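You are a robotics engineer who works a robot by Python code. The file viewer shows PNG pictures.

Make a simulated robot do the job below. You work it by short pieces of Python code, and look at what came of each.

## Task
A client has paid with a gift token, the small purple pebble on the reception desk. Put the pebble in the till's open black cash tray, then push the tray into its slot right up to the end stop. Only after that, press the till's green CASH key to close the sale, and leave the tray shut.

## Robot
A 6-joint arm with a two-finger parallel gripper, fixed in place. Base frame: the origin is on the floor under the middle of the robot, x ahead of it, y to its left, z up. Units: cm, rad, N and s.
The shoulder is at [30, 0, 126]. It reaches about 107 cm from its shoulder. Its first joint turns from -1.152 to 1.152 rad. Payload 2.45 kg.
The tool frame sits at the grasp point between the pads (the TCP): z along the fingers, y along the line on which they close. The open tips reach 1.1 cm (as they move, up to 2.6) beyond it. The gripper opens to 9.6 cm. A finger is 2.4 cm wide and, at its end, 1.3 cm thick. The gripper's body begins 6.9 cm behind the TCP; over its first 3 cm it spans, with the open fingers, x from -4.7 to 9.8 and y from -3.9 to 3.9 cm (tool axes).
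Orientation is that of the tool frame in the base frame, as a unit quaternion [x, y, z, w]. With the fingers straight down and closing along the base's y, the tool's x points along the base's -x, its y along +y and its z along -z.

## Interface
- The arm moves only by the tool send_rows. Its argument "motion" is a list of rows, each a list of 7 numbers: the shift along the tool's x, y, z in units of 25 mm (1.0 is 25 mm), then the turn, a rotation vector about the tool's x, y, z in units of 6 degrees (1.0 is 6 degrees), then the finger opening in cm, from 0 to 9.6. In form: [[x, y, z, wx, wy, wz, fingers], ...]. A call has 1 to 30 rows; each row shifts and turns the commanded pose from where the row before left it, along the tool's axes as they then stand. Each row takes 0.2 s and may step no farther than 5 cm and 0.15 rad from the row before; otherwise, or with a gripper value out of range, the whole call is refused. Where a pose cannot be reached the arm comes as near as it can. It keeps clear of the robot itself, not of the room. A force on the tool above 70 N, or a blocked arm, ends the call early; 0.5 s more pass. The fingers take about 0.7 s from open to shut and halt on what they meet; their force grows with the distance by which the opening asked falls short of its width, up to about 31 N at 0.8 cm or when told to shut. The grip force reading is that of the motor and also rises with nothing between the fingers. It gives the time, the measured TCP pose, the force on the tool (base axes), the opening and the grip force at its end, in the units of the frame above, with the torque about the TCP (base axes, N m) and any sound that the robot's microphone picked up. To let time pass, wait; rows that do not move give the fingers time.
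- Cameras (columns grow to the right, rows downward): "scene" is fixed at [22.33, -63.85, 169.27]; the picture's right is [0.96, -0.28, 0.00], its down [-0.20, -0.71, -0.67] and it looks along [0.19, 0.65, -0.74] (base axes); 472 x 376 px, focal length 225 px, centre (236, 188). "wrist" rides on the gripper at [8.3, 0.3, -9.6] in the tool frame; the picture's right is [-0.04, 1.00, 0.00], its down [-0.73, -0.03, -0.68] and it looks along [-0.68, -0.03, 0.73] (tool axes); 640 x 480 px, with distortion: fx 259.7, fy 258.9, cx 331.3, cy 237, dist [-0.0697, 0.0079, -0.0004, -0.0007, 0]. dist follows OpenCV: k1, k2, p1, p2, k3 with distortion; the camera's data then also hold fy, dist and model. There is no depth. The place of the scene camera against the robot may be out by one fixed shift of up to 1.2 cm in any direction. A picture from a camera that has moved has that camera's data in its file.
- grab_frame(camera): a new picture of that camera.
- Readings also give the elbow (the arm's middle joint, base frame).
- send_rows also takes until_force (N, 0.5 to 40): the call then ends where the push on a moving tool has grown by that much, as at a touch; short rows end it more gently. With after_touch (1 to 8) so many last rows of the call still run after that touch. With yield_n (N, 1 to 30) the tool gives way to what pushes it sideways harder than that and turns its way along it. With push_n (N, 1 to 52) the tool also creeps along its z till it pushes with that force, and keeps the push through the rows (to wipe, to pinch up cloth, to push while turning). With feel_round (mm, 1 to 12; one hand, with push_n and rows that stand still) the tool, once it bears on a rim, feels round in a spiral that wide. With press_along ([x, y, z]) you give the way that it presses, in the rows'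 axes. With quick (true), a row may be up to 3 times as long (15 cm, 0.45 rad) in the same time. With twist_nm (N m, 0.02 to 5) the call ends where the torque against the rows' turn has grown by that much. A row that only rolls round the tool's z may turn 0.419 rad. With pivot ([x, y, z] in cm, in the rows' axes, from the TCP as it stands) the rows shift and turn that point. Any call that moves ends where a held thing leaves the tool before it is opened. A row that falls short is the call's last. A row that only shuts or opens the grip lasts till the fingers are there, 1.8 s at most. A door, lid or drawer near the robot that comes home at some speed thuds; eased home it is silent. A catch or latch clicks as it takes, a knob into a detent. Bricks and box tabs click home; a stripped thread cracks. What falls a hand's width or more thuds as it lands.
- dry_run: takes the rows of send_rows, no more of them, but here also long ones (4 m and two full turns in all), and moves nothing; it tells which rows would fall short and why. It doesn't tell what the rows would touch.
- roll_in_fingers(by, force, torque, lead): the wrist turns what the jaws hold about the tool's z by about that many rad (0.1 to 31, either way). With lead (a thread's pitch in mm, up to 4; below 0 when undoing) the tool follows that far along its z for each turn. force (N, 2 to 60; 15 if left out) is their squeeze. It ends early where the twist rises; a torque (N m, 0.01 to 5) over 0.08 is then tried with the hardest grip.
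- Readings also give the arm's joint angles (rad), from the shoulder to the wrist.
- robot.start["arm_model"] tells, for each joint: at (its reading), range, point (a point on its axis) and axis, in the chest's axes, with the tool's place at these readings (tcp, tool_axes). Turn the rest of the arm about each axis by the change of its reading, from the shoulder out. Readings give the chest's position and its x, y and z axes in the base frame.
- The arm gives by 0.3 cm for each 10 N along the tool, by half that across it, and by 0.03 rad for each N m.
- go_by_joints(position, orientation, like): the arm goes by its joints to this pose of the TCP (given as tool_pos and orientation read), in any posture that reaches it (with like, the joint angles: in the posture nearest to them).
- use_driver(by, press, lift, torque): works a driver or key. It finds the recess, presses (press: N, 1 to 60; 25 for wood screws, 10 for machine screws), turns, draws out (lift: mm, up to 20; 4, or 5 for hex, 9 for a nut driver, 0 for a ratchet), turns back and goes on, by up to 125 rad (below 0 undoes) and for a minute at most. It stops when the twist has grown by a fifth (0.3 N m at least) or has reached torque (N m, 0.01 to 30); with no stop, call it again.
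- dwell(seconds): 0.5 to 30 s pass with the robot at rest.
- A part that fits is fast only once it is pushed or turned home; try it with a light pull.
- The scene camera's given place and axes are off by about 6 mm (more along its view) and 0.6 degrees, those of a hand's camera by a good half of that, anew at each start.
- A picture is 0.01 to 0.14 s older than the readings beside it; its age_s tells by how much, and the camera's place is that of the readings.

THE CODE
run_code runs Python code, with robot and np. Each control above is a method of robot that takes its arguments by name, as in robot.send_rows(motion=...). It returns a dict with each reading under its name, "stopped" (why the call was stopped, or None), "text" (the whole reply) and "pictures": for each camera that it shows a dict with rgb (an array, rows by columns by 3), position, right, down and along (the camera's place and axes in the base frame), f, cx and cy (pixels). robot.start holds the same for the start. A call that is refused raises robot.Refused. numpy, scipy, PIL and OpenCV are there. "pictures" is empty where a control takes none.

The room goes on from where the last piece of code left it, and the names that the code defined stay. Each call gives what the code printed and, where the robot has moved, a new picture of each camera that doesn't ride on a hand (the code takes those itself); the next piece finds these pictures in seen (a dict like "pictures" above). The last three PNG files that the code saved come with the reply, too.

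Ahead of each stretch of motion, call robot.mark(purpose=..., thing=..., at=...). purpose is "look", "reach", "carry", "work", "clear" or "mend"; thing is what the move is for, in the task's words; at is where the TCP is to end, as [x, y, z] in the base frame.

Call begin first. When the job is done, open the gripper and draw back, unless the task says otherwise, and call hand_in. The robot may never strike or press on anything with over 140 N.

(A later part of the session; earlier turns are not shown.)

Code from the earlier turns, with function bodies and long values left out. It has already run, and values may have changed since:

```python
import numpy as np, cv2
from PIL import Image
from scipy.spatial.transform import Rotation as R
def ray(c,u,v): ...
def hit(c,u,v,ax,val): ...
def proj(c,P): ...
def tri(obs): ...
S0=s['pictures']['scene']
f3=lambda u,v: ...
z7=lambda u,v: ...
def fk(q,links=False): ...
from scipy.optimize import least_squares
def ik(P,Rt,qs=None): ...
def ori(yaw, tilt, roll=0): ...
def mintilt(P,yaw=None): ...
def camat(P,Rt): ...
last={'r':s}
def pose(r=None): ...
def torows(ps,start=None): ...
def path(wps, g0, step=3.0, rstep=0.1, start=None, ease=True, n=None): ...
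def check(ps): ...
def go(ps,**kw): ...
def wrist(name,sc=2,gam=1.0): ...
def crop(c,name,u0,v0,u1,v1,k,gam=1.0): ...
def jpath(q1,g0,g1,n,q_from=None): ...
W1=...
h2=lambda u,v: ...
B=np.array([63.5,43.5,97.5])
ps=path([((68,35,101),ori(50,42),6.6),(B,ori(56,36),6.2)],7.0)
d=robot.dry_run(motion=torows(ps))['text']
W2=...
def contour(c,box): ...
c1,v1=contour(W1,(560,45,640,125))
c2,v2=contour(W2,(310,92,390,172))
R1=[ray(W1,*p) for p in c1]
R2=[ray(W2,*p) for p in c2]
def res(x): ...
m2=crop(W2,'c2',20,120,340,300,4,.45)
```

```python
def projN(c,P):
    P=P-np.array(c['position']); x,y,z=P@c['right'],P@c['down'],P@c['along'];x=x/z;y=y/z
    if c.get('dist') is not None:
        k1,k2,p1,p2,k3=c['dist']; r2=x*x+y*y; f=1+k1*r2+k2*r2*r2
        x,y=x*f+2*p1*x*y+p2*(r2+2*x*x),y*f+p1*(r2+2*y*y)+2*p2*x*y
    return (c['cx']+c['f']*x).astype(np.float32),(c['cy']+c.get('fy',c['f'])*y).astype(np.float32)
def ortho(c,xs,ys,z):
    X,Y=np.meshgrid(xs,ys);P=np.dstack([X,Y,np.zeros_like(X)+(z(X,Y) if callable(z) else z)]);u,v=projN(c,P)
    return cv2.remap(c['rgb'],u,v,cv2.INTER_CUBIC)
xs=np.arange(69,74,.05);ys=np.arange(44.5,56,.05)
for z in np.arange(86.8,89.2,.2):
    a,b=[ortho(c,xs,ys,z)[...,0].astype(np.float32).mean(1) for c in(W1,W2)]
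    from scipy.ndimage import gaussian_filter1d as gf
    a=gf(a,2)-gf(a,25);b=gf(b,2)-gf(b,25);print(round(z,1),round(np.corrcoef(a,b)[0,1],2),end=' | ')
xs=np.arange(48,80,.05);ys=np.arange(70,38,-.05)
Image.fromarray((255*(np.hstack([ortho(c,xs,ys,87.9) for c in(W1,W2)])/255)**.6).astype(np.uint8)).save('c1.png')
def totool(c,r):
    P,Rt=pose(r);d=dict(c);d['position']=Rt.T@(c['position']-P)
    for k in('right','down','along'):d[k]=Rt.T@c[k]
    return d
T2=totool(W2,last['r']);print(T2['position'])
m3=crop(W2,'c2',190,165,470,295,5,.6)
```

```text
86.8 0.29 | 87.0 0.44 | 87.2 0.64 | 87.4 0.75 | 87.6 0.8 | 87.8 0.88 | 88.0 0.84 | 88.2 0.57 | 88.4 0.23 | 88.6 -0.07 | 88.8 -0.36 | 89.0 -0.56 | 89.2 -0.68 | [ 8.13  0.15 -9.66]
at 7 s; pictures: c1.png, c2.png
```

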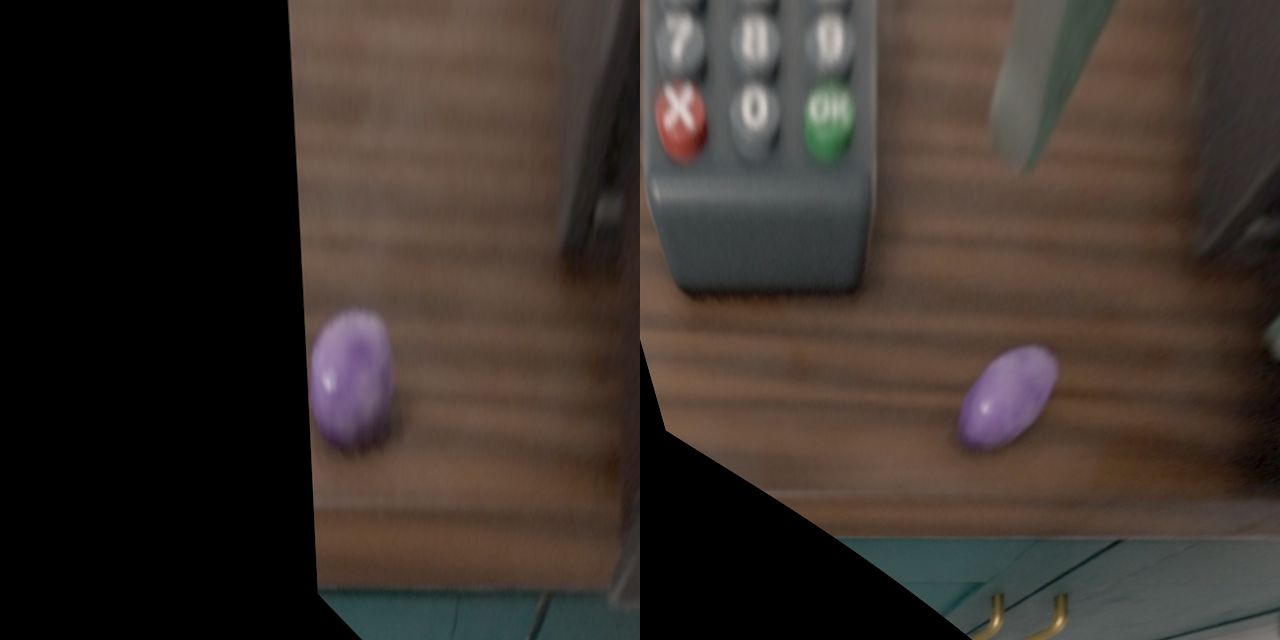

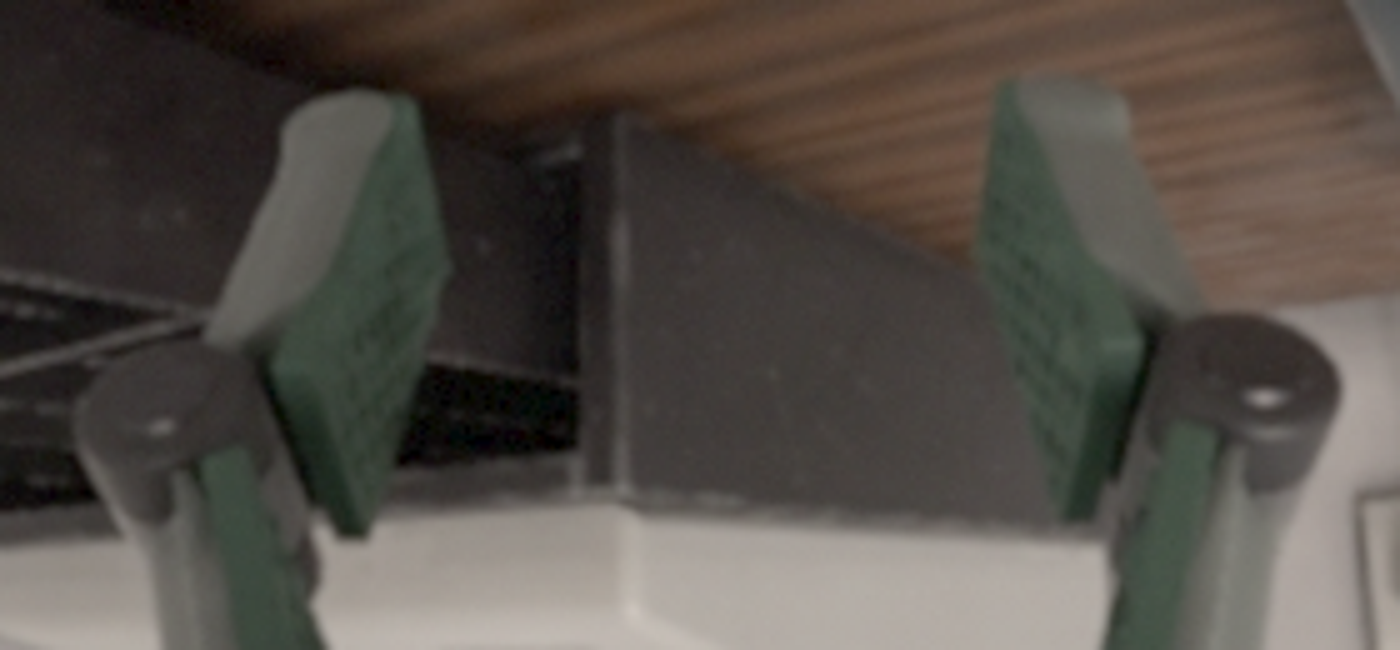

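```python
for n,a,b in [('neartip',(413,98),(1000,82)),('fartip',(452,268),(975,255)),('nearbase',(302,372),(1098,352)),('farbase',(366,537),(1065,520))]:
    (o,d1),(o,d2)=ray(T2,*m3(*a)),ray(T2,*m3(*b))
    t=np.linalg.lstsq(np.c_[-d1,d2],np.array([0,6.28,0]),rcond=None)[0]
    print(n,o+t[0]*d1,o+t[1]*d2)
for yw,t in [(28,24),(28,28),(32,24),(32,27),(35,25)]:
    for P in [(64.9,48.5,90.6),(63.7,47.8,93.5)]:
        print(yw,t,P,ik(np.array(P),ori(yw,t),np.array(last['r']['joint angles'])))
```

```text
neartip [ 0.93 -3.31  2.46] [0.89 2.97 2.43]
fartip [-1.51 -3.32  2.57] [-1.54  2.96  2.55]
nearbase [ 1.24 -3.35 -2.19] [ 1.22  2.93 -2.21]
farbase [-0.83 -3.3  -2.17] [-0.84  2.98 -2.18]
28 24 (64.9, 48.5, 90.6) (array([-1.02,  0.39,  0.  ,  1.95, -0.23, -1.96,  0.41]), np.float64(2.9175220631311993e-13))
28 24 (63.7, 47.8, 93.5) (array([-1.04,  0.4 ,  0.  ,  2.01, -0.24, -2.01,  0.4 ]), np.float64(0.9267677686880446))
28 28 (64.9, 48.5, 90.6) (array([-1.04,  0.36,  0.  ,  1.98, -0.26, -1.9 ,  0.41]), np.float64(2.765369647848239e-14))
28 28 (63.7, 47.8, 93.5) (array([-1.05,  0.38,  0.  ,  2.04, -0.28, -1.98,  0.39]), np.float64(6.007358614032125e-11))
32 24 (64.9, 48.5, 90.6) (array([-1.01,  0.38,  0.  ,  1.96, -0.19, -1.96,  0.35]), np.float64(2.1576232436252674e-11))
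32 24 (63.7, 47.8, 93.5) (array([-1.02,  0.39,  0.  ,  2.02, -0.21, -2.01,  0.34]), np.float64(0.7219600162707355))
32 27 (64.9, 48.5, 90.6) (array([-1.02,  0.36,  0.  ,  1.98, -0.22, -1.91,  0.35]), np.float64(1.4133393001874755e-15))
32 27 (63.7, 47.8, 93.5) (array([-1.03,  0.38,  0.  ,  2.04, -0.23, -1.99,  0.34]), np.float64(4.549645065305631e-09))
35 25 (64.9, 48.5, 90.6) (array([-1.01,  0.37,  0.  ,  1.97, -0.17, -1.93,  0.3 ]), np.float64(3.624750475122442e-14))
35 25 (63.7, 47.8, 93.5) (array([-1.02,  0.39,  0.  ,  2.03, -0.19, -2.01,  0.29]), np.float64(0.1945862702504012))
at 7 s; pictures: none, as the robot has not moved
```

```python
peb=np.array([65.6,48.9,88.9])
Rg=ori(29,25)
G=peb-Rg@np.array([0.3,-0.15,1.95]);print(G)
P1=G-Rg[:,2]*1.5
ps=path([(G-Rg[:,2]*4.0+np.array([0,-.3,0]),ori(35,31),5.6),(P1,ori(29,26.5),5.2)],6.2,step=2.2,rstep=.09)
check(ps)
d=robot.dry_run(motion=torows(ps))['text'];print(d)
if 'every row' in d:
    robot.mark(purpose='reach',thing='purple pebble',at=G.round(1).tolist())
    go(ps); W3=wrist('w3',2,.7)
```

```text
[65.04 48.76 90.79]
[63.36 44.13 97.3 ] [-0.92  0.3   0.    2.25  0.01 -1.93 -0.01] 0.0 [40.34 13.61 84.73]
[63.37 44.91 97.04] [-0.94  0.32  0.    2.23 -0.04 -1.93  0.04] 0.0 [40.28 14.33 84.96]
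[63.4  45.76 96.53] [-0.97  0.33  0.    2.19 -0.1  -1.94  0.1 ] 0.0 [40.15 15.07 85.2 ]
[63.45 46.58 95.78] [-1.    0.34  0.    2.15 -0.15 -1.94  0.18] 0.0 [39.98 15.74 85.41]
[63.52 47.3  94.92] [-1.03  0.35  0.    2.11 -0.2  -1.94  0.25] 0.0 [39.82 16.33 85.61]
[63.66 47.86 94.02] [-1.04  0.36  0.    2.07 -0.24 -1.95  0.31] 0.0 [39.87 16.93 85.86]
[64.12 48.24 92.96] [-1.04  0.38  0.    2.02 -0.24 -1.96  0.36] 0.0 [40.17 17.39 86.14]
[64.49 48.46 92.15] [-1.03  0.39  0.    1.99 -0.25 -1.96  0.39] 0.0 [40.39 17.64 86.31]
every row is in reach
t: 8.6
tool_pos: [64.67, 48.39, 92.31]
orientation: [-0.243, 0.943, 0.057, 0.221]
contact_force: [0.5, 0.4, -0.9]
wrist_torque: [0.02, -0.01, -0.01]
width: 5.2
grip_force: 0.0
joint angles: [-1.035, 0.386, 0.0, 2.0, -0.248, -1.969, 0.386]
elbow: [40.32, 17.64, 86.18]
joints allow a turn about the tool's z of: [2.618, -3.316]
chest position: [30.23, 0.13, 125.88]
chest axes: [[1.0, 0.0, -0.0017], [0.0, 1.0, -0.0008], [0.0017, 0.0008, 1.0]]
err [ 0.18 -0.07  0.16] [-0.05  0.11 -0.1 ]
at 9 s; pictures: scene, w3.png
```

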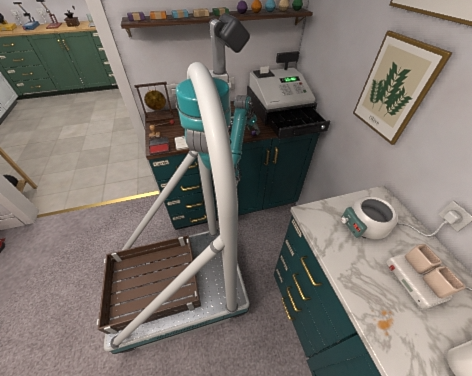

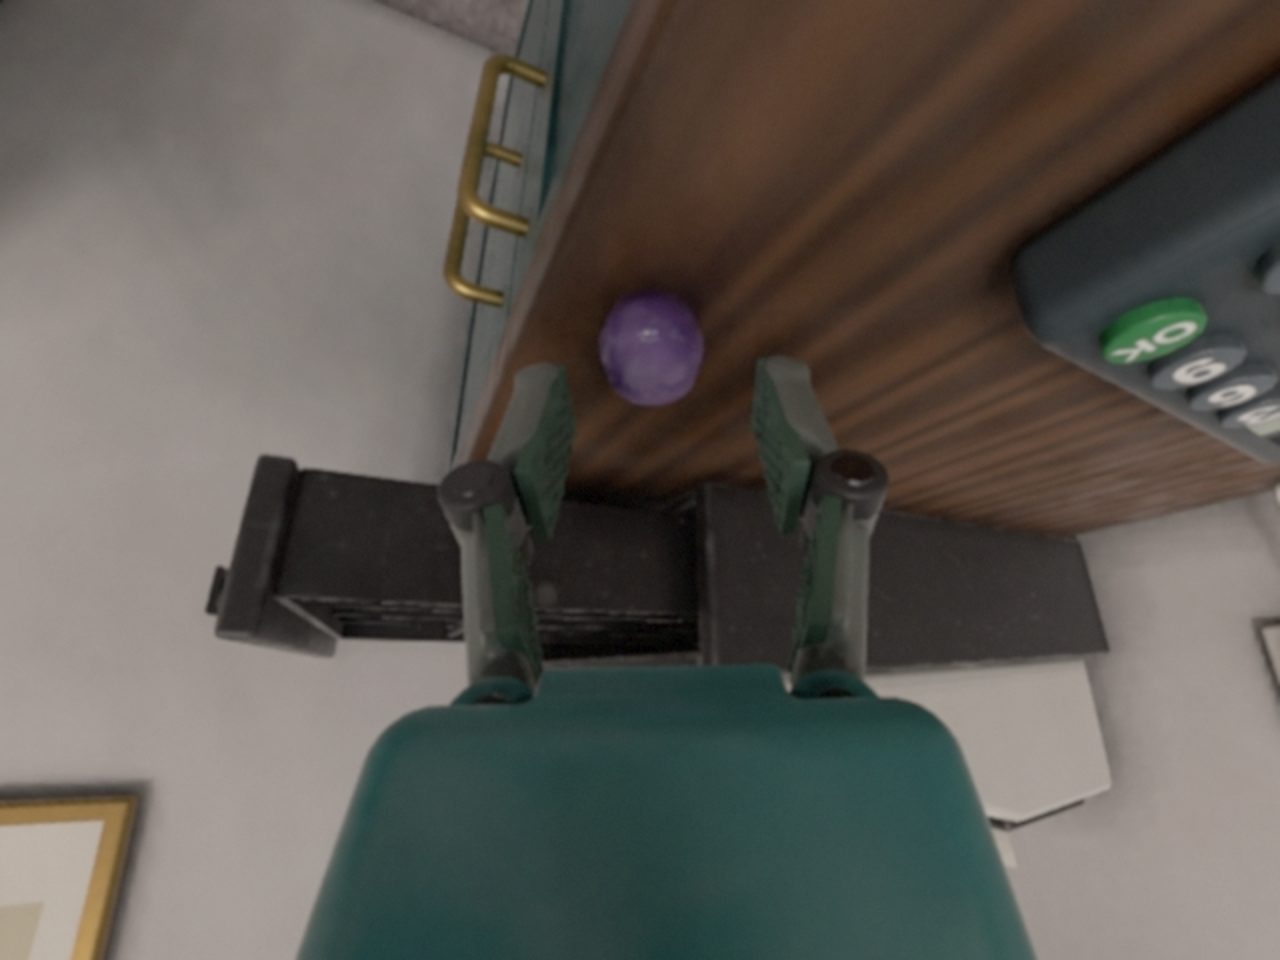

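```python
def contour(c,box,th=.12):
    u0,v0,u1,v1=box;k=6
    im=cv2.resize(c['rgb'][v0:v1,u0:u1].astype(np.float32),None,fx=k,fy=k,interpolation=cv2.INTER_CUBIC)
    im=cv2.GaussianBlur(im,(0,0),3)
    sc_=(im[...,2]-im[...,1])
    m=(sc_>th).astype(np.uint8)
    cs,_=cv2.findContours(m,cv2.RETR_EXTERNAL,cv2.CHAIN_APPROX_NONE)
    cc=max(cs,key=cv2.contourArea); cc=cv2.convexHull(cc)
    vis=np.clip(255*(np.clip(im,0,255)/255)**.6,0,255).astype(np.uint8).copy(); cv2.drawContours(vis,[cc],-1,(0,255,0),1)
    cc=cc[:,0,:]
    return np.c_[u0+(cc[:,0]+.5)/k-.5,v0+(cc[:,1]+.5)/k-.5],vis
c1,v1=contour(W1,(560,45,640,125),9);c2,v2=contour(W2,(310,92,390,172),9);c3,v3=contour(W3,(285,135,365,215),9)
Image.fromarray(np.hstack([v1,v2,v3])).save('c1.png')
R1=[ray(W1,*p) for p in c1];R2=[ray(W2,*p) for p in c2]+[ray(W3,*p) for p in c3]
so=least_squares(res,[65.6,48.8,89,1.8,1.3,1,.4]);print(so.x,np.degrees(so.x[6]),np.std(so.fun))
xs=np.arange(61,63,.05);ys=np.arange(46,55,.05)
for z in np.arange(86.8,89.2,.2):
    a,b=[ortho(c,xs,ys,z)[...,0].astype(np.float32).mean(1) for c in(W3,W2)]
    a=gf(a,2)-gf(a,25);b=gf(b,2)-gf(b,25);print(round(z,1),round(np.corrcoef(a,b)[0,1],2),end=' | ')
print()
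for n,a,b in [('ok',(972,331),(1155,332)),('baseFLb',(630,376),(708,484)),('gold',(445,155),(502,299)),('trayBL',(243,263),(260,458))]:
    print(n,tri([(W2,*h2(*a)),(W3,*h2(*b))]))
```

```text
[65.42 48.55 88.91  2.18  1.43  1.18  0.5 ] 28.812805419174346 0.05471302785908473
86.8 -0.13 | 87.0 -0.03 | 87.2 0.17 | 87.4 0.35 | 87.6 0.57 | 87.8 0.79 | 88.0 0.93 | 88.2 0.97 | 88.4 0.9 | 88.6 0.77 | 88.8 0.64 | 89.0 0.51 | 89.2 0.36 | 
ok (array([57.08, 56.04, 91.06]), [0.04324970505944184, 0.04324970505943327])
baseFLb (array([74.81, 56.12, 88.58]), [0.06945880333965757, 0.06945880333966033])
gold (array([79.63, 45.99, 77.25]), [0.13744961583612092, 0.13744961583612803])
trayBL (array([76.73, 37.45, 89.61]), [0.0712697900956733, 0.07126979009566278])
at 9 s; pictures: c1.png
```

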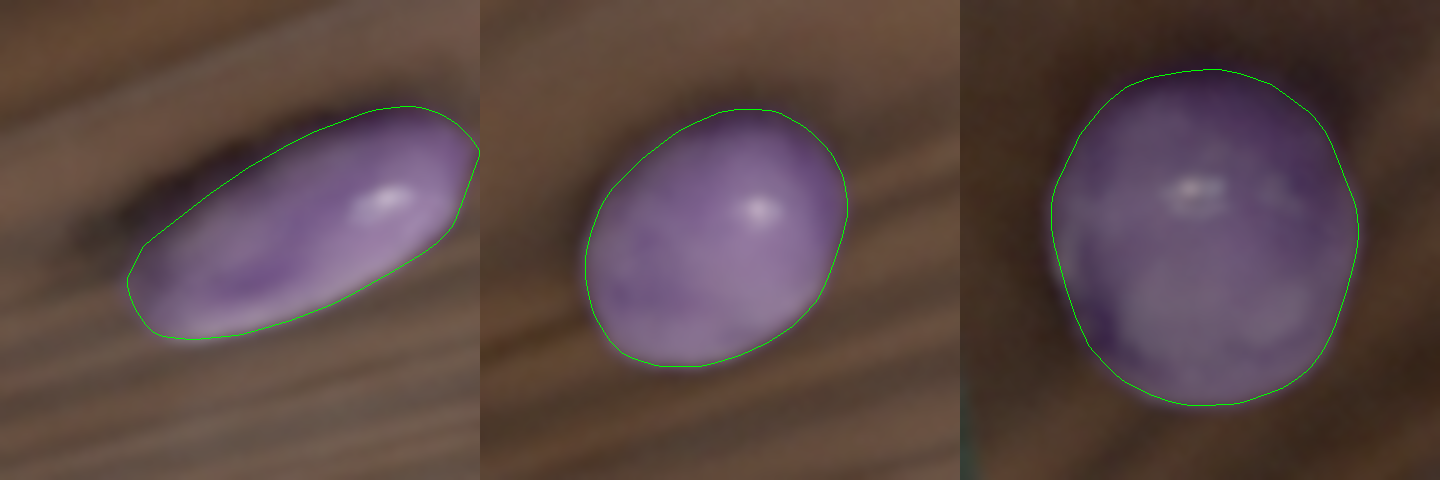

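```python
peb=np.array([65.45,48.6,88.95])
G=peb-Rg@np.array([0.2,-0.15,2.0]);print(G)
ps=path([(G,Rg,4.3)],5.2,n=4)
robot.mark(purpose='reach',thing='purple pebble',at=G.round(1).tolist())
r=go(ps,until_force=4)
if r['stopped'] is None:
    r=robot.send_rows(motion=[[0,0,0,0,0,0,2.0]]);last['r']=r;print(r['text'])
W4=wrist('w4',2,.7)
```

```text
[64.8  48.41 90.85]
t: 9.8
tool_pos: [64.74, 48.3, 90.75]
orientation: [-0.244, 0.945, 0.052, 0.211]
contact_force: [0.5, 0.2, -0.2]
wrist_torque: [-0.01, 0.02, 0.01]
width: 4.44
grip_force: 0.1
joint angles: [-1.03, 0.377, 0.0, 1.976, -0.237, -1.958, 0.389]
elbow: [40.47, 17.48, 86.12]
joints allow a turn about the tool's z of: [2.618, -3.316]
chest position: [30.23, 0.13, 125.88]
chest axes: [[1.0, 0.0, -0.0017], [0.0, 1.0, -0.0008], [0.0017, 0.0008, 1.0]]
err [-0.06 -0.11 -0.1 ] [-0.18 -0.22 -0.1 ]
t: 11.1
tool_pos: [64.81, 48.4, 90.88]
orientation: [-0.245, 0.945, 0.052, 0.209]
contact_force: [0.3, -1.8, 1.2]
mean force: [0.11, -0.44, 1.16]
wrist_torque: [-0.05, 0.02, 0.0]
width: 2.93
grip_force: 30.3
joint angles: [-1.031, 0.38, 0.0, 1.974, -0.237, -1.962, 0.391]
elbow: [40.48, 17.56, 86.07]
joints allow a turn about the tool's z of: [2.618, -3.316]
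chest position: [30.23, 0.12, 125.88]
chest axes: [[1.0, 0.0, -0.0016], [0.0, 1.0, -0.0007], [0.0016, 0.0007, 1.0]]
at 11 s; pictures: scene, w4.png
```

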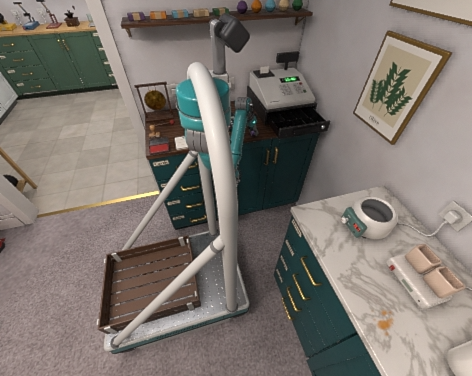

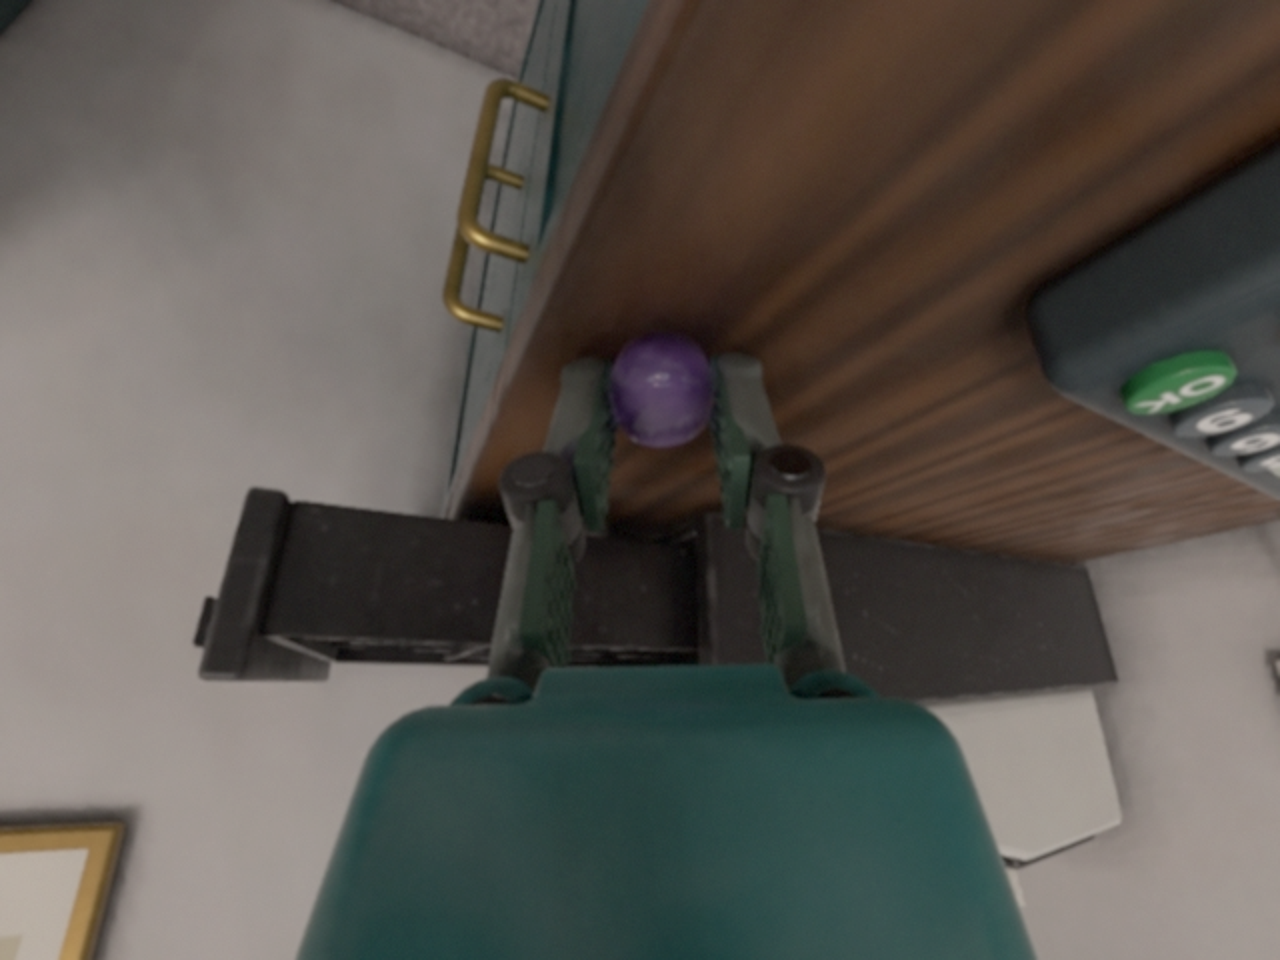

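```python
H=np.array([88,49,102.])
ps=path([((65.3,48.2,95),ori(33,33),2.0),((70.5,47.8,101),ori(40,39),2.0),((79,48,103),ori(47,33),2.0),(H,ori(55,22),2.0)],2.0,step=2.6,rstep=.09)
check(ps)
d=robot.dry_run(motion=torows(ps))['text'];print(d)
if 'every row' in d:
    robot.mark(purpose='carry',thing='purple pebble',at=H.tolist())
    go(ps); W5=wrist('w5',2,.5)
```

```text
[64.85 48.35 91.94] [-1.03  0.38  0.    1.99 -0.24 -1.95  0.37] 0.0 [40.42 17.37 86.19]
[65.   48.29 93.33] [-1.03  0.38  0.    2.03 -0.25 -1.93  0.34] 0.0 [40.36 17.29 86.15]
[65.28 48.2  94.92] [-1.03  0.38  0.    2.06 -0.25 -1.9   0.3 ] 0.0 [40.33 17.17 86.09]
[66.03 48.08 96.75] [-1.01  0.39  0.    2.08 -0.24 -1.9   0.26] 0.0 [41.01 17.59 86.46]
[67.56 47.93 98.75] [-0.97  0.42  0.    2.09 -0.2  -1.9   0.21] 0.0 [42.21 18.14 87.07]
[ 69.56  47.82 100.47] [-0.93  0.45  0.    2.09 -0.16 -1.89  0.15] 0.0 [43.61 18.5  87.71]
[ 71.65  47.81 101.48] [-0.89  0.49  0.    2.06 -0.11 -1.89  0.1 ] 0.0 [45.26 18.96 88.57]
[ 74.11  47.85 102.28] [-0.84  0.54  0.    2.   -0.06 -1.91  0.05] 0.0 [47.43 19.68 89.92]
[ 76.74  47.92 102.83] [-0.8   0.59  0.    1.93 -0.01 -1.92  0.01] 0.0 [49.56 20.19 91.33]
[ 79.22  48.01 103.  ] [-0.76  0.64  0.    1.86  0.04 -1.92 -0.04] 0.0 [51.45 20.51 92.67]
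[ 81.49  48.16 102.95] [-0.73  0.69  0.    1.77  0.07 -1.94 -0.09] 0.0 [53.27 20.97 94.23]
[ 83.57  48.38 102.81] [-0.71  0.74  0.    1.68  0.09 -1.94 -0.13] 0.0 [54.86 21.39 95.75]
[ 85.38  48.61 102.58] [-0.69  0.78  0.    1.59  0.1  -1.94 -0.17] 0.0 [56.19 21.74 97.16]
[ 86.88  48.83 102.29] [-0.68  0.81  0.    1.52  0.11 -1.93 -0.2 ] 0.0 [57.25 22.02 98.38]
[ 88.  49. 102.] [-0.67  0.84  0.    1.46  0.11 -1.93 -0.23] 0.0 [58.01 22.22 99.33]
every row is in reach
t: 14.6
tool_pos: [87.92, 49.0, 101.91]
orientation: [-0.453, 0.871, 0.091, 0.168]
contact_force: [0.1, 0.3, 0.0]
wrist_torque: [-0.01, 0.03, 0.04]
width: 2.93
grip_force: 30.7
joint angles: [-0.67, 0.833, 0.0, 1.48, 0.119, -1.937, -0.225]
elbow: [57.91, 22.34, 99.24]
joints allow a turn about the tool's z of: [3.142, -2.793]
chest position: [30.26, 0.14, 125.87]
chest axes: [[1.0, 0.0, -0.0019], [0.0, 1.0, -0.0009], [0.0019, 0.0009, 1.0]]
err [-0.08 -0.   -0.09] [0.23 0.28 0.03]
at 15 s; pictures: scene, w5.png
```

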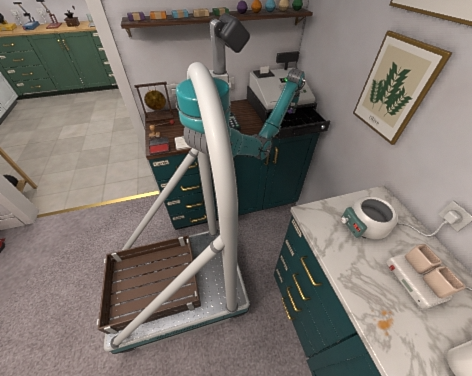

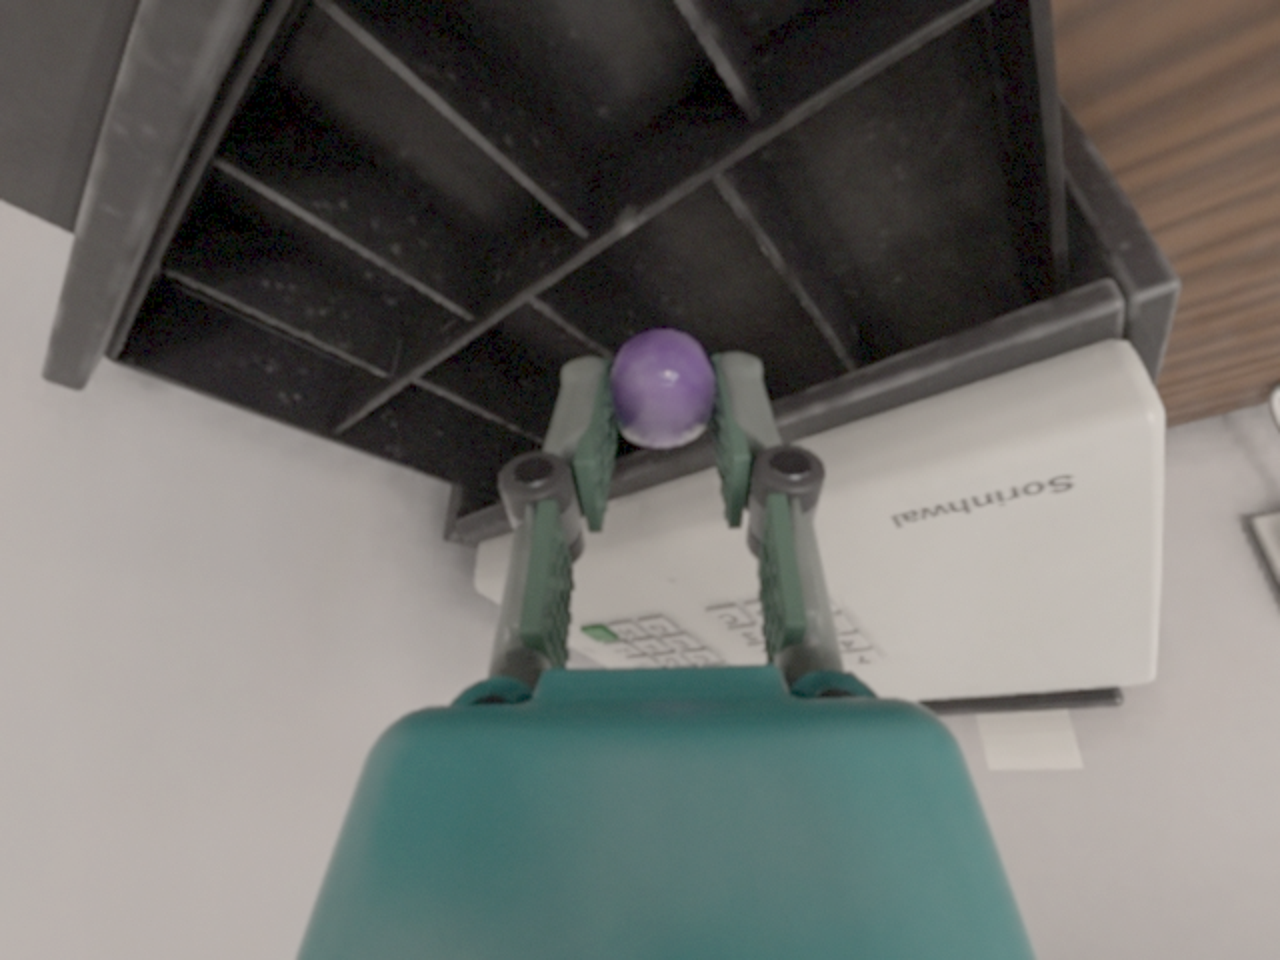

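```python
for z in (94.3,95):
    print('z',z)
    for n,p in [('bd1',(718,178)),('bd1e',(855,370)),('bd2',(530,297)),('bd3',(412,380)),('crossR',(335,433)),('crossL',(990,0)),('fd1',(755,120)),('fd2',(588,238)),('fd2f',(318,2)),('fd3',(472,319)),('fd3f',(215,162)),('fd4',(390,376)),('FR',(108,356)),('side',(1040,10)),('side2',(1060,270))]:
        print(n,hit(W5,*h2(*p),2,z),end='; ')
    print()
print('key',tri([(W1,*h2(760,503)),(W5,*h2(600,633)),(S0,*z7(733,357))]))
print('baseFRt',tri([(W1,*h2(673,455)),(W5,*h2(447,540)),(W2,*h2(353,548))]))
print('baseFLt',tri([(W1,*h2(1025,415)),(W5,*h2(1175,285)),(W2,*h2(630,528))]))
print('upperFL',tri([(W1,*h2(1018,455)),(W5,*h2(1152,412)),(W2,*h2(634,576))]))
print('crossR',tri([(W5,*h2(335,433)),(W2,*m2(456,533))]))
print('trayTR',tri([(W5,*h2(44,376)),(W2,*m2(112,558))]))
xs=np.arange(72,116,.04);ys=np.arange(64,33,-.04)
Image.fromarray((255*(ortho(W5,xs,ys,94.7)/255)**.45).astype(np.uint8)).save('c1.png')
mk=crop(W5,'c2',270,285,390,345,10,1)
```

```text
z 94.3
bd1 [85.43 48.4  94.3 ]; bd1e [85.44 59.78 94.3 ]; bd2 [93.09 48.19 94.3 ]; bd3 [101.    48.17  94.3 ]; crossR [108.53  48.02  94.3 ]; crossL [78.38 48.25 94.3 ]; fd1 [83.82 47.59 94.3 ]; fd2 [89.71 47.65 94.3 ]; fd2f [89.77 39.53 94.3 ]; fd3 [95.64 47.56 94.3 ]; fd3f [95.68 39.27 94.3 ]; fd4 [101.46  47.39  94.3 ]; FR [109.27  38.79  94.3 ]; side [77.48 49.09 94.3 ]; side2 [77.54 58.43 94.3 ]; 
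z 95
bd1 [85.21 47.96 95.  ]; bd1e [85.22 58.75 95.  ]; bd2 [92.48 47.76 95.  ]; bd3 [99.97 47.74 95.  ]; crossR [107.11  47.6   95.  ]; crossL [78.53 47.82 95.  ]; fd1 [83.68 47.19 95.  ]; fd2 [89.28 47.25 95.  ]; fd2f [89.33 39.55 95.  ]; fd3 [94.89 47.16 95.  ]; fd3f [94.93 39.3  95.  ]; fd4 [100.41  47.    95.  ]; FR [107.82  38.85  95.  ]; side [77.67 48.61 95.  ]; side2 [77.74 57.47 95.  ]; 
key (array([105.87,  65.18, 102.95]), [0.2290104098662773, 0.33606540794123835, 0.35236006251129426])
baseFRt (array([111.82,  57.08,  97.23]), [0.06665313691588436, 0.09299346087497538, 0.028014886220981618])
baseFLt (array([75.75, 56.7 , 97.68]), [0.4016490108942768, 0.20864938790949109, 0.28919726924225])
upperFL (array([ 77.01,  58.76, 100.32]), [0.21592280563326724, 0.13273178496131585, 0.18010651033327757])
crossR (array([108.9 ,  48.22,  94.11]), [0.08772211274111258, 0.08772211274110563])
trayTR (array([109.08,  37.45,  96.12]), [0.05374112015129001, 0.053741120151290206])
at 15 s; pictures: c1.png, c2.png
```

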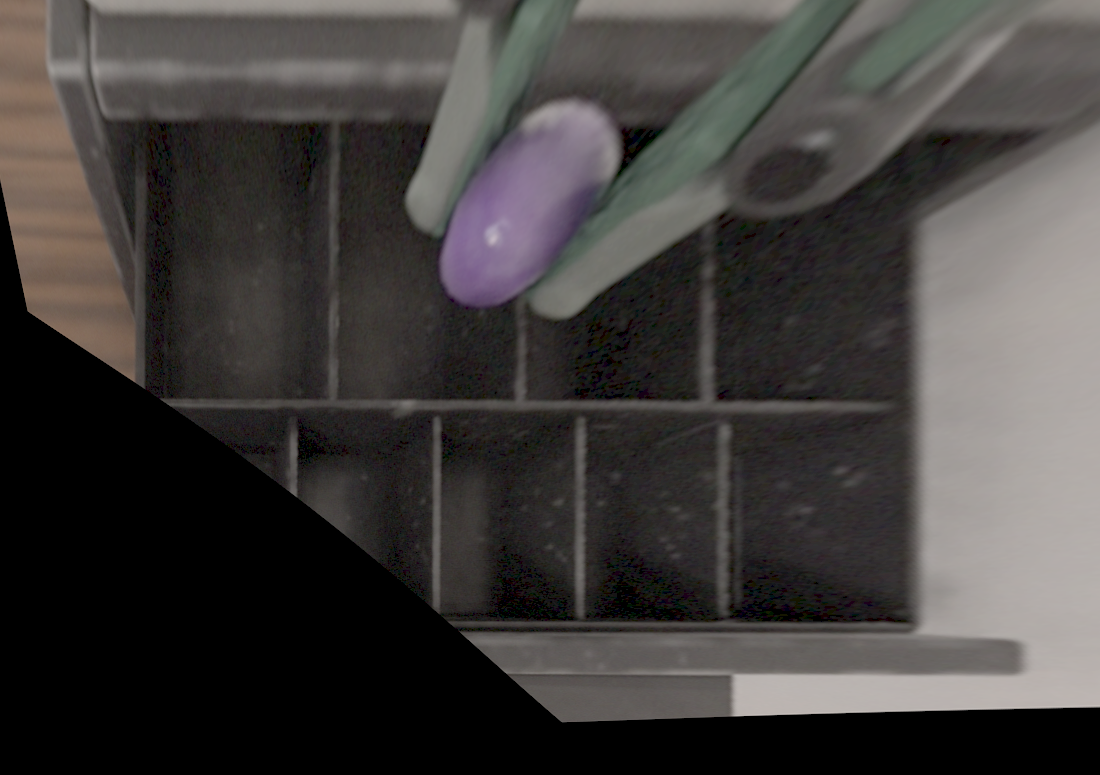

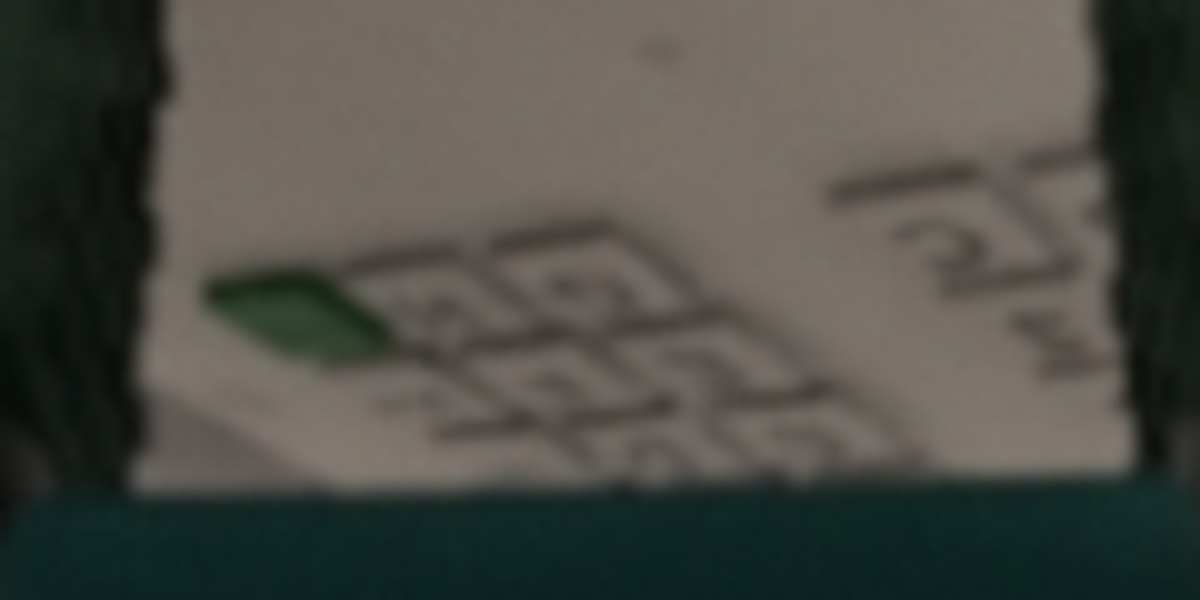

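```python
Rp=ori(32,10)
tipc=np.array([89.6,52.5,91.7])
Pp=tipc-Rp[:,2]*2.6;print(Pp)
ps=path([(Pp+np.array([-.3,-.4,4.6]),ori(36,13),2.0),(Pp,Rp,2.0)],2.0,step=1.8,rstep=.09)
check(ps)
d=robot.dry_run(motion=torows(ps))['text'];print(d)
if 'every row' in d:
    robot.mark(purpose='carry',thing='purple pebble',at=[89.2,52.3,93.0])
    r=go(ps)
    W6=wrist('w6',2,.5)
```

```text
[89.22 52.26 94.26]
[ 88.06  49.46 101.81] [-0.68  0.85  0.    1.43  0.1  -1.93 -0.19] 0.0 [58.07 22.64 99.75]
[ 88.26  50.09 101.52] [-0.69  0.87  0.    1.39  0.07 -1.93 -0.14] 0.0 [ 58.16  23.28 100.41]
[ 88.48  50.77 100.96] [-0.7   0.89  0.    1.34  0.04 -1.92 -0.08] 0.0 [ 58.22  23.98 101.14]
[ 88.69  51.36 100.14] [-0.72  0.91  0.    1.28  0.01 -1.92 -0.01] 0.0 [ 58.28  24.63 101.86]
[88.87 51.78 99.17] [-0.72  0.93  0.    1.22 -0.02 -1.91  0.07] 0.0 [ 58.35  25.18 102.52]
[89.01 52.01 98.04] [-0.73  0.93  0.    1.18 -0.03 -1.9   0.11] 0.0 [ 58.38  25.39 102.78]
[89.11 52.17 96.61] [-0.73  0.93  0.    1.15 -0.03 -1.88  0.13] 0.0 [ 58.32  25.41 102.73]
[89.18 52.24 95.25] [-0.73  0.93  0.    1.12 -0.03 -1.87  0.15] 0.0 [ 58.25  25.37 102.6 ]
[89.22 52.26 94.26] [-0.73  0.93  0.    1.1  -0.03 -1.85  0.16] 0.0 [ 58.19  25.33 102.49]
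every row is in reach
t: 17.3
tool_pos: [89.19, 52.16, 94.37]
orientation: [-0.273, 0.958, 0.023, 0.087]
contact_force: [0.1, -1.0, 0.0]
wrist_torque: [0.02, -0.02, -0.01]
width: 2.93
grip_force: 30.7
joint angles: [-0.733, 0.913, 0.0, 1.131, -0.037, -1.864, 0.162]
elbow: [58.17, 25.26, 102.05]
joints allow a turn about the tool's z of: [2.793, -3.142]
chest position: [30.26, 0.15, 125.87]
chest axes: [[1.0, 0.0, -0.0019], [0.0, 1.0, -0.001], [0.0019, 0.001, 1.0]]
err [-0.03 -0.1   0.11] [ 0.   -0.38 -0.21]
at 17 s; pictures: scene, w6.png
```

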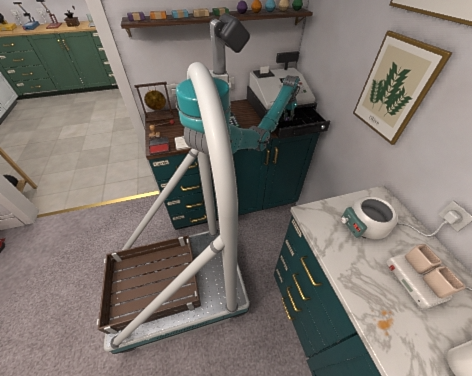

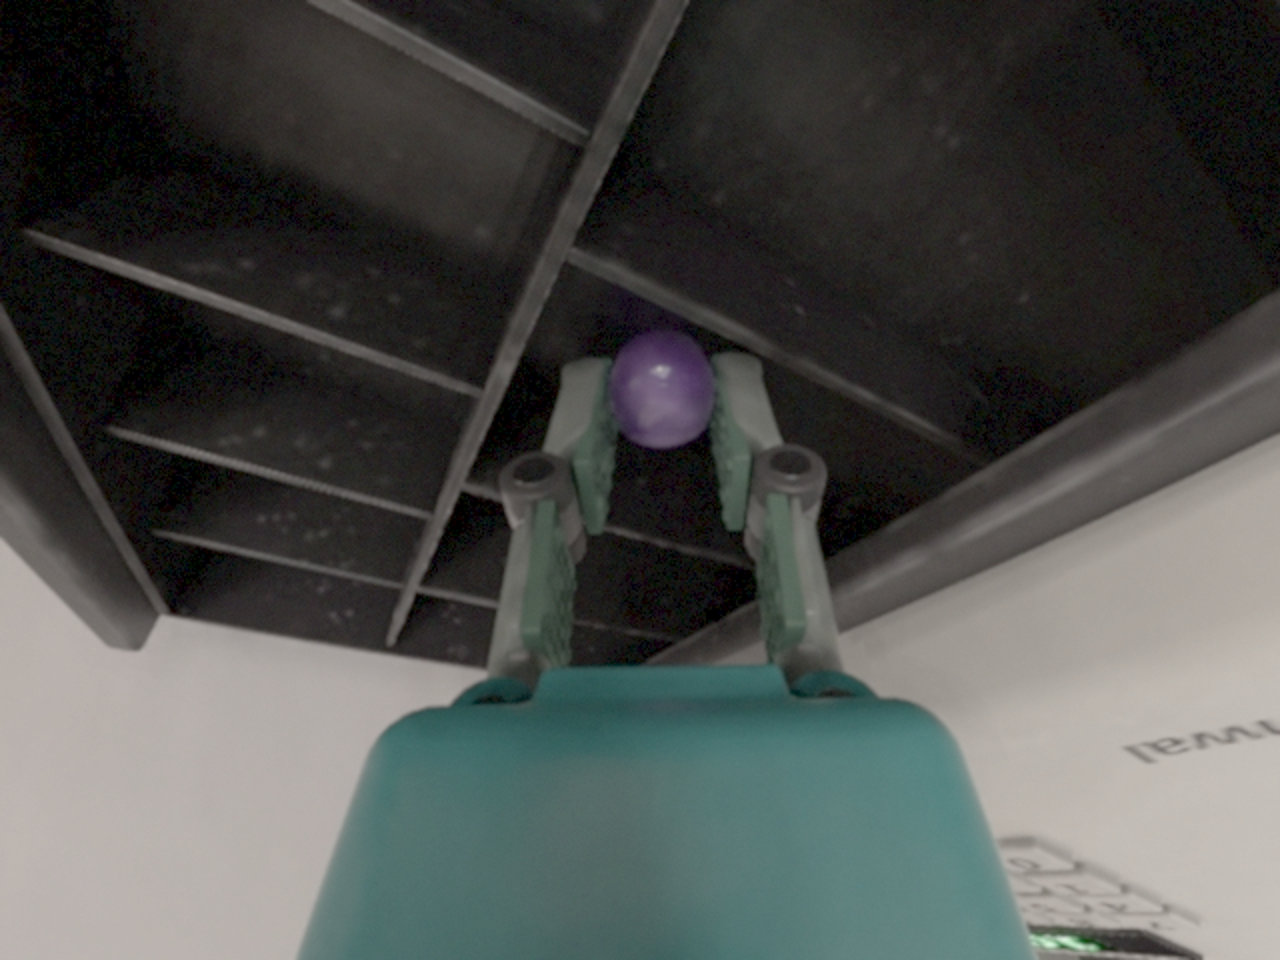

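```python
for n,a,b in [('bd1',(718,178),(570,255)),('bd2',(530,297),(463,487)),('bd3',(412,380),(417,590)),('fd2',(588,238),(483,393)),('fd3f',(215,162),(108,430)),('FR',(108,356),(162,612))]:
    print(n,tri([(W5,*h2(*a)),(W6,*h2(*b))]))
P,Rt=pose()
ps=[(P+np.array([0,0,-.3*i]),Rt,2.0) for i in range(1,9)]
r=go(ps,until_force=3)
W7=wrist('w7',2,.5)
```

```text
bd1 (array([85.34, 48.29, 94.41]), [0.0609248813532489, 0.06092488135326416])
bd2 (array([93.18, 48.25, 94.19]), [0.009531624878006871, 0.009531624877973544])
bd3 (array([101.16,  48.21,  94.15]), [0.0458898451616481, 0.0458898451616711])
fd2 (array([90.  , 47.91, 93.7 ]), [0.09415794152292518, 0.09415794152290012])
fd3f (array([96.22, 39.2 , 93.7 ]), [0.07807363938734134, 0.07807363938735544])
FR (array([108.34,  38.79,  94.69]), [0.065883727411534, 0.06588372741151885])
t: 18.8
tool_pos: [89.16, 52.09, 93.37]
orientation: [-0.273, 0.958, 0.023, 0.087]
contact_force: [0.3, 0.5, 0.0]
wrist_torque: [-0.03, -0.04, -0.02]
width: 2.93
grip_force: 30.5
joint angles: [-0.733, 0.906, 0.0, 1.122, -0.037, -1.848, 0.162]
elbow: [57.94, 24.91, 102.19]
joints allow a turn about the tool's z of: [2.793, -3.142]
chest position: [30.26, 0.15, 125.87]
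chest axes: [[1.0, 0.0, -0.0019], [0.0, 1.0, -0.001], [0.0019, 0.001, 1.0]]
stopped in row 5: the force on the tool changed by as much as was asked; the commanded pose now lies on the row's line, as far along as the tool got
err [-0.03 -0.07  1.4 ] [0. 0. 0.]
at 19 s; pictures: scene, w7.png
```

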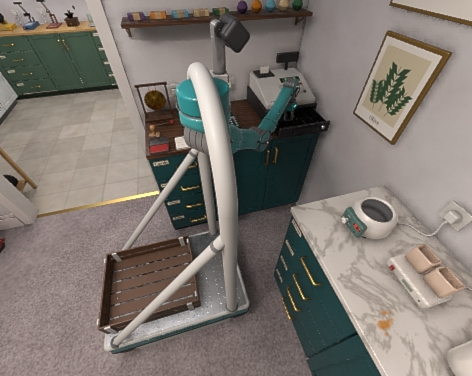

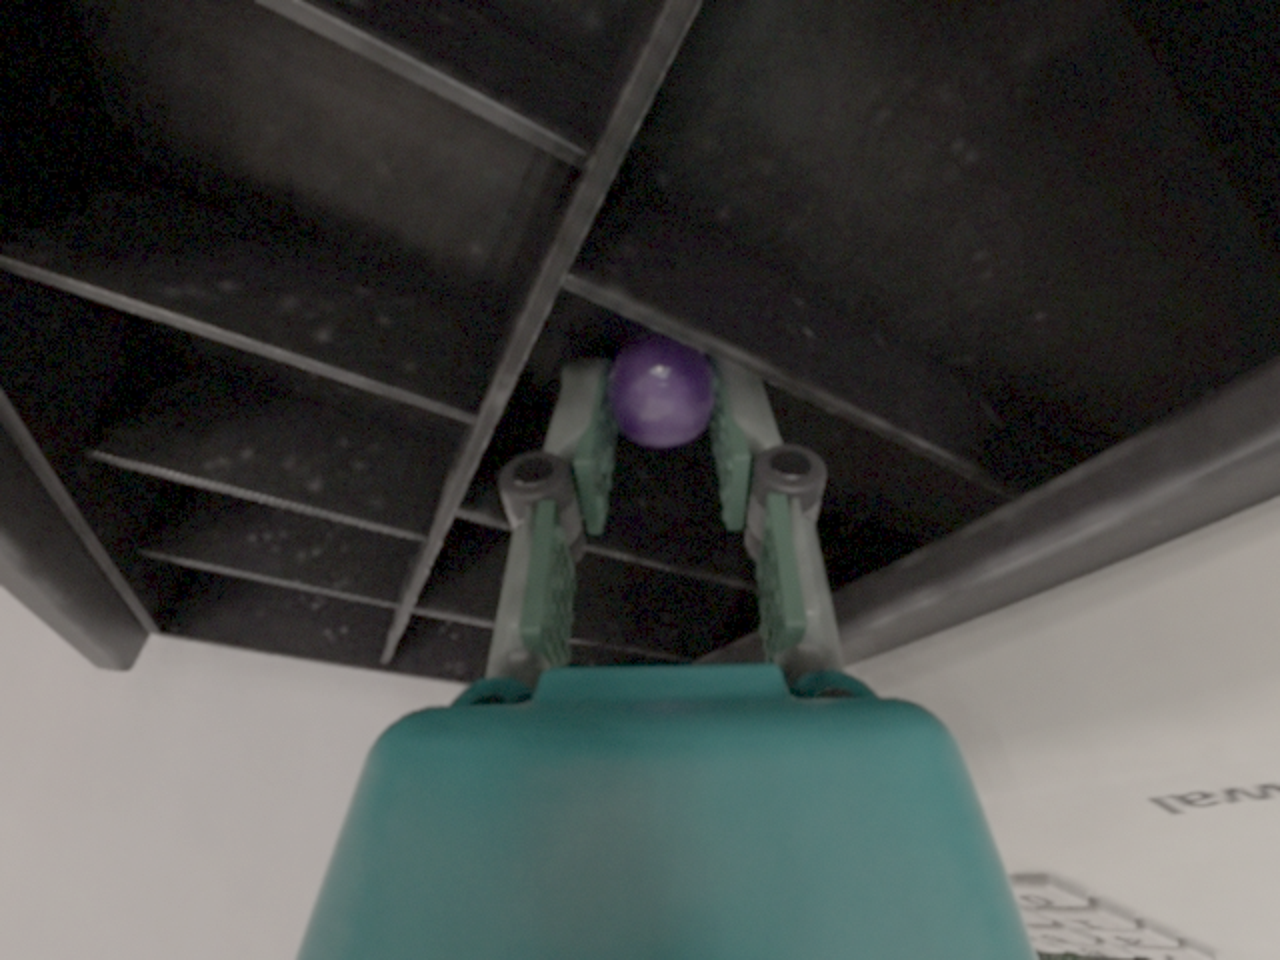

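```python
P,Rt=pose()
robot.mark(purpose='clear',thing='purple pebble',at=[90,46.5,101.3])
pre=[(P,Rt,3.9)]*4
ps=path([(P+np.array([-.2,-.1,4.8]),ori(33,12),3.9),((89.2,50.3,100.6),ori(38,17),3.9),((90,46.5,101.3),ori(46,22),3.4)],3.9,step=2.2,rstep=.09)
check(ps)
d=robot.dry_run(motion=torows(pre+ps))['text'];print(d)
if 'every row' in d:
    r=robot.send_rows(motion=[[0,0,0,0,0,0,3.9]]);last['r']=r;print(r['width'],r['contact_force'])
    if r['width']>3.5:
        r=go(ps)
    W8=wrist('w8',2,.5)
```

```text
[89.07 52.09 94.4 ] [-0.73  0.91  0.    1.12 -0.04 -1.86  0.16] 0.0 [ 57.97  25.18 102.06]
[88.99 52.07 95.86] [-0.73  0.92  0.    1.15 -0.04 -1.88  0.15] 0.0 [ 58.1   25.31 102.36]
[88.96 52.02 97.5 ] [-0.73  0.93  0.    1.17 -0.03 -1.9   0.14] 0.0 [ 58.29  25.46 102.74]
[89.01 51.63 99.24] [-0.73  0.92  0.    1.23 -0.03 -1.91  0.1 ] 0.0 [ 58.32  25.19 102.48]
[ 89.2   50.33 100.59] [-0.71  0.9   0.    1.32 -0.01 -1.92  0.04] 0.0 [ 58.24  24.22 101.39]
[ 89.46  48.95 101.03] [-0.68  0.87  0.    1.38  0.01 -1.92 -0.03] 0.0 [ 58.25  23.1  100.36]
[ 89.76  47.56 101.25] [-0.66  0.84  0.    1.43  0.04 -1.92 -0.09] 0.0 [58.3  22.01 99.46]
[ 90.   46.5 101.3] [-0.64  0.83  0.    1.47  0.06 -1.91 -0.13] 0.0 [58.33 21.19 98.83]
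every row is in reach
3.94 [-0.2, 0.0, 0.1]
t: 21.8
tool_pos: [89.99, 46.4, 101.24]
orientation: [-0.385, 0.903, 0.075, 0.177]
contact_force: [0.1, 0.3, -0.5]
wrist_torque: [0.0, 0.01, 0.02]
width: 3.4
grip_force: 0.1
joint angles: [-0.642, 0.819, 0.0, 1.487, 0.063, -1.923, -0.131]
elbow: [58.43, 21.14, 98.7]
joints allow a turn about the tool's z of: [3.142, -2.793]
chest position: [30.26, 0.13, 125.87]
chest axes: [[1.0, -0.0001, -0.0019], [0.0001, 1.0, -0.0008], [0.0019, 0.0008, 1.0]]
err [-0.01 -0.1  -0.06] [ 0.08 -0.15  0.17]
at 22 s; pictures: scene, w8.png
```

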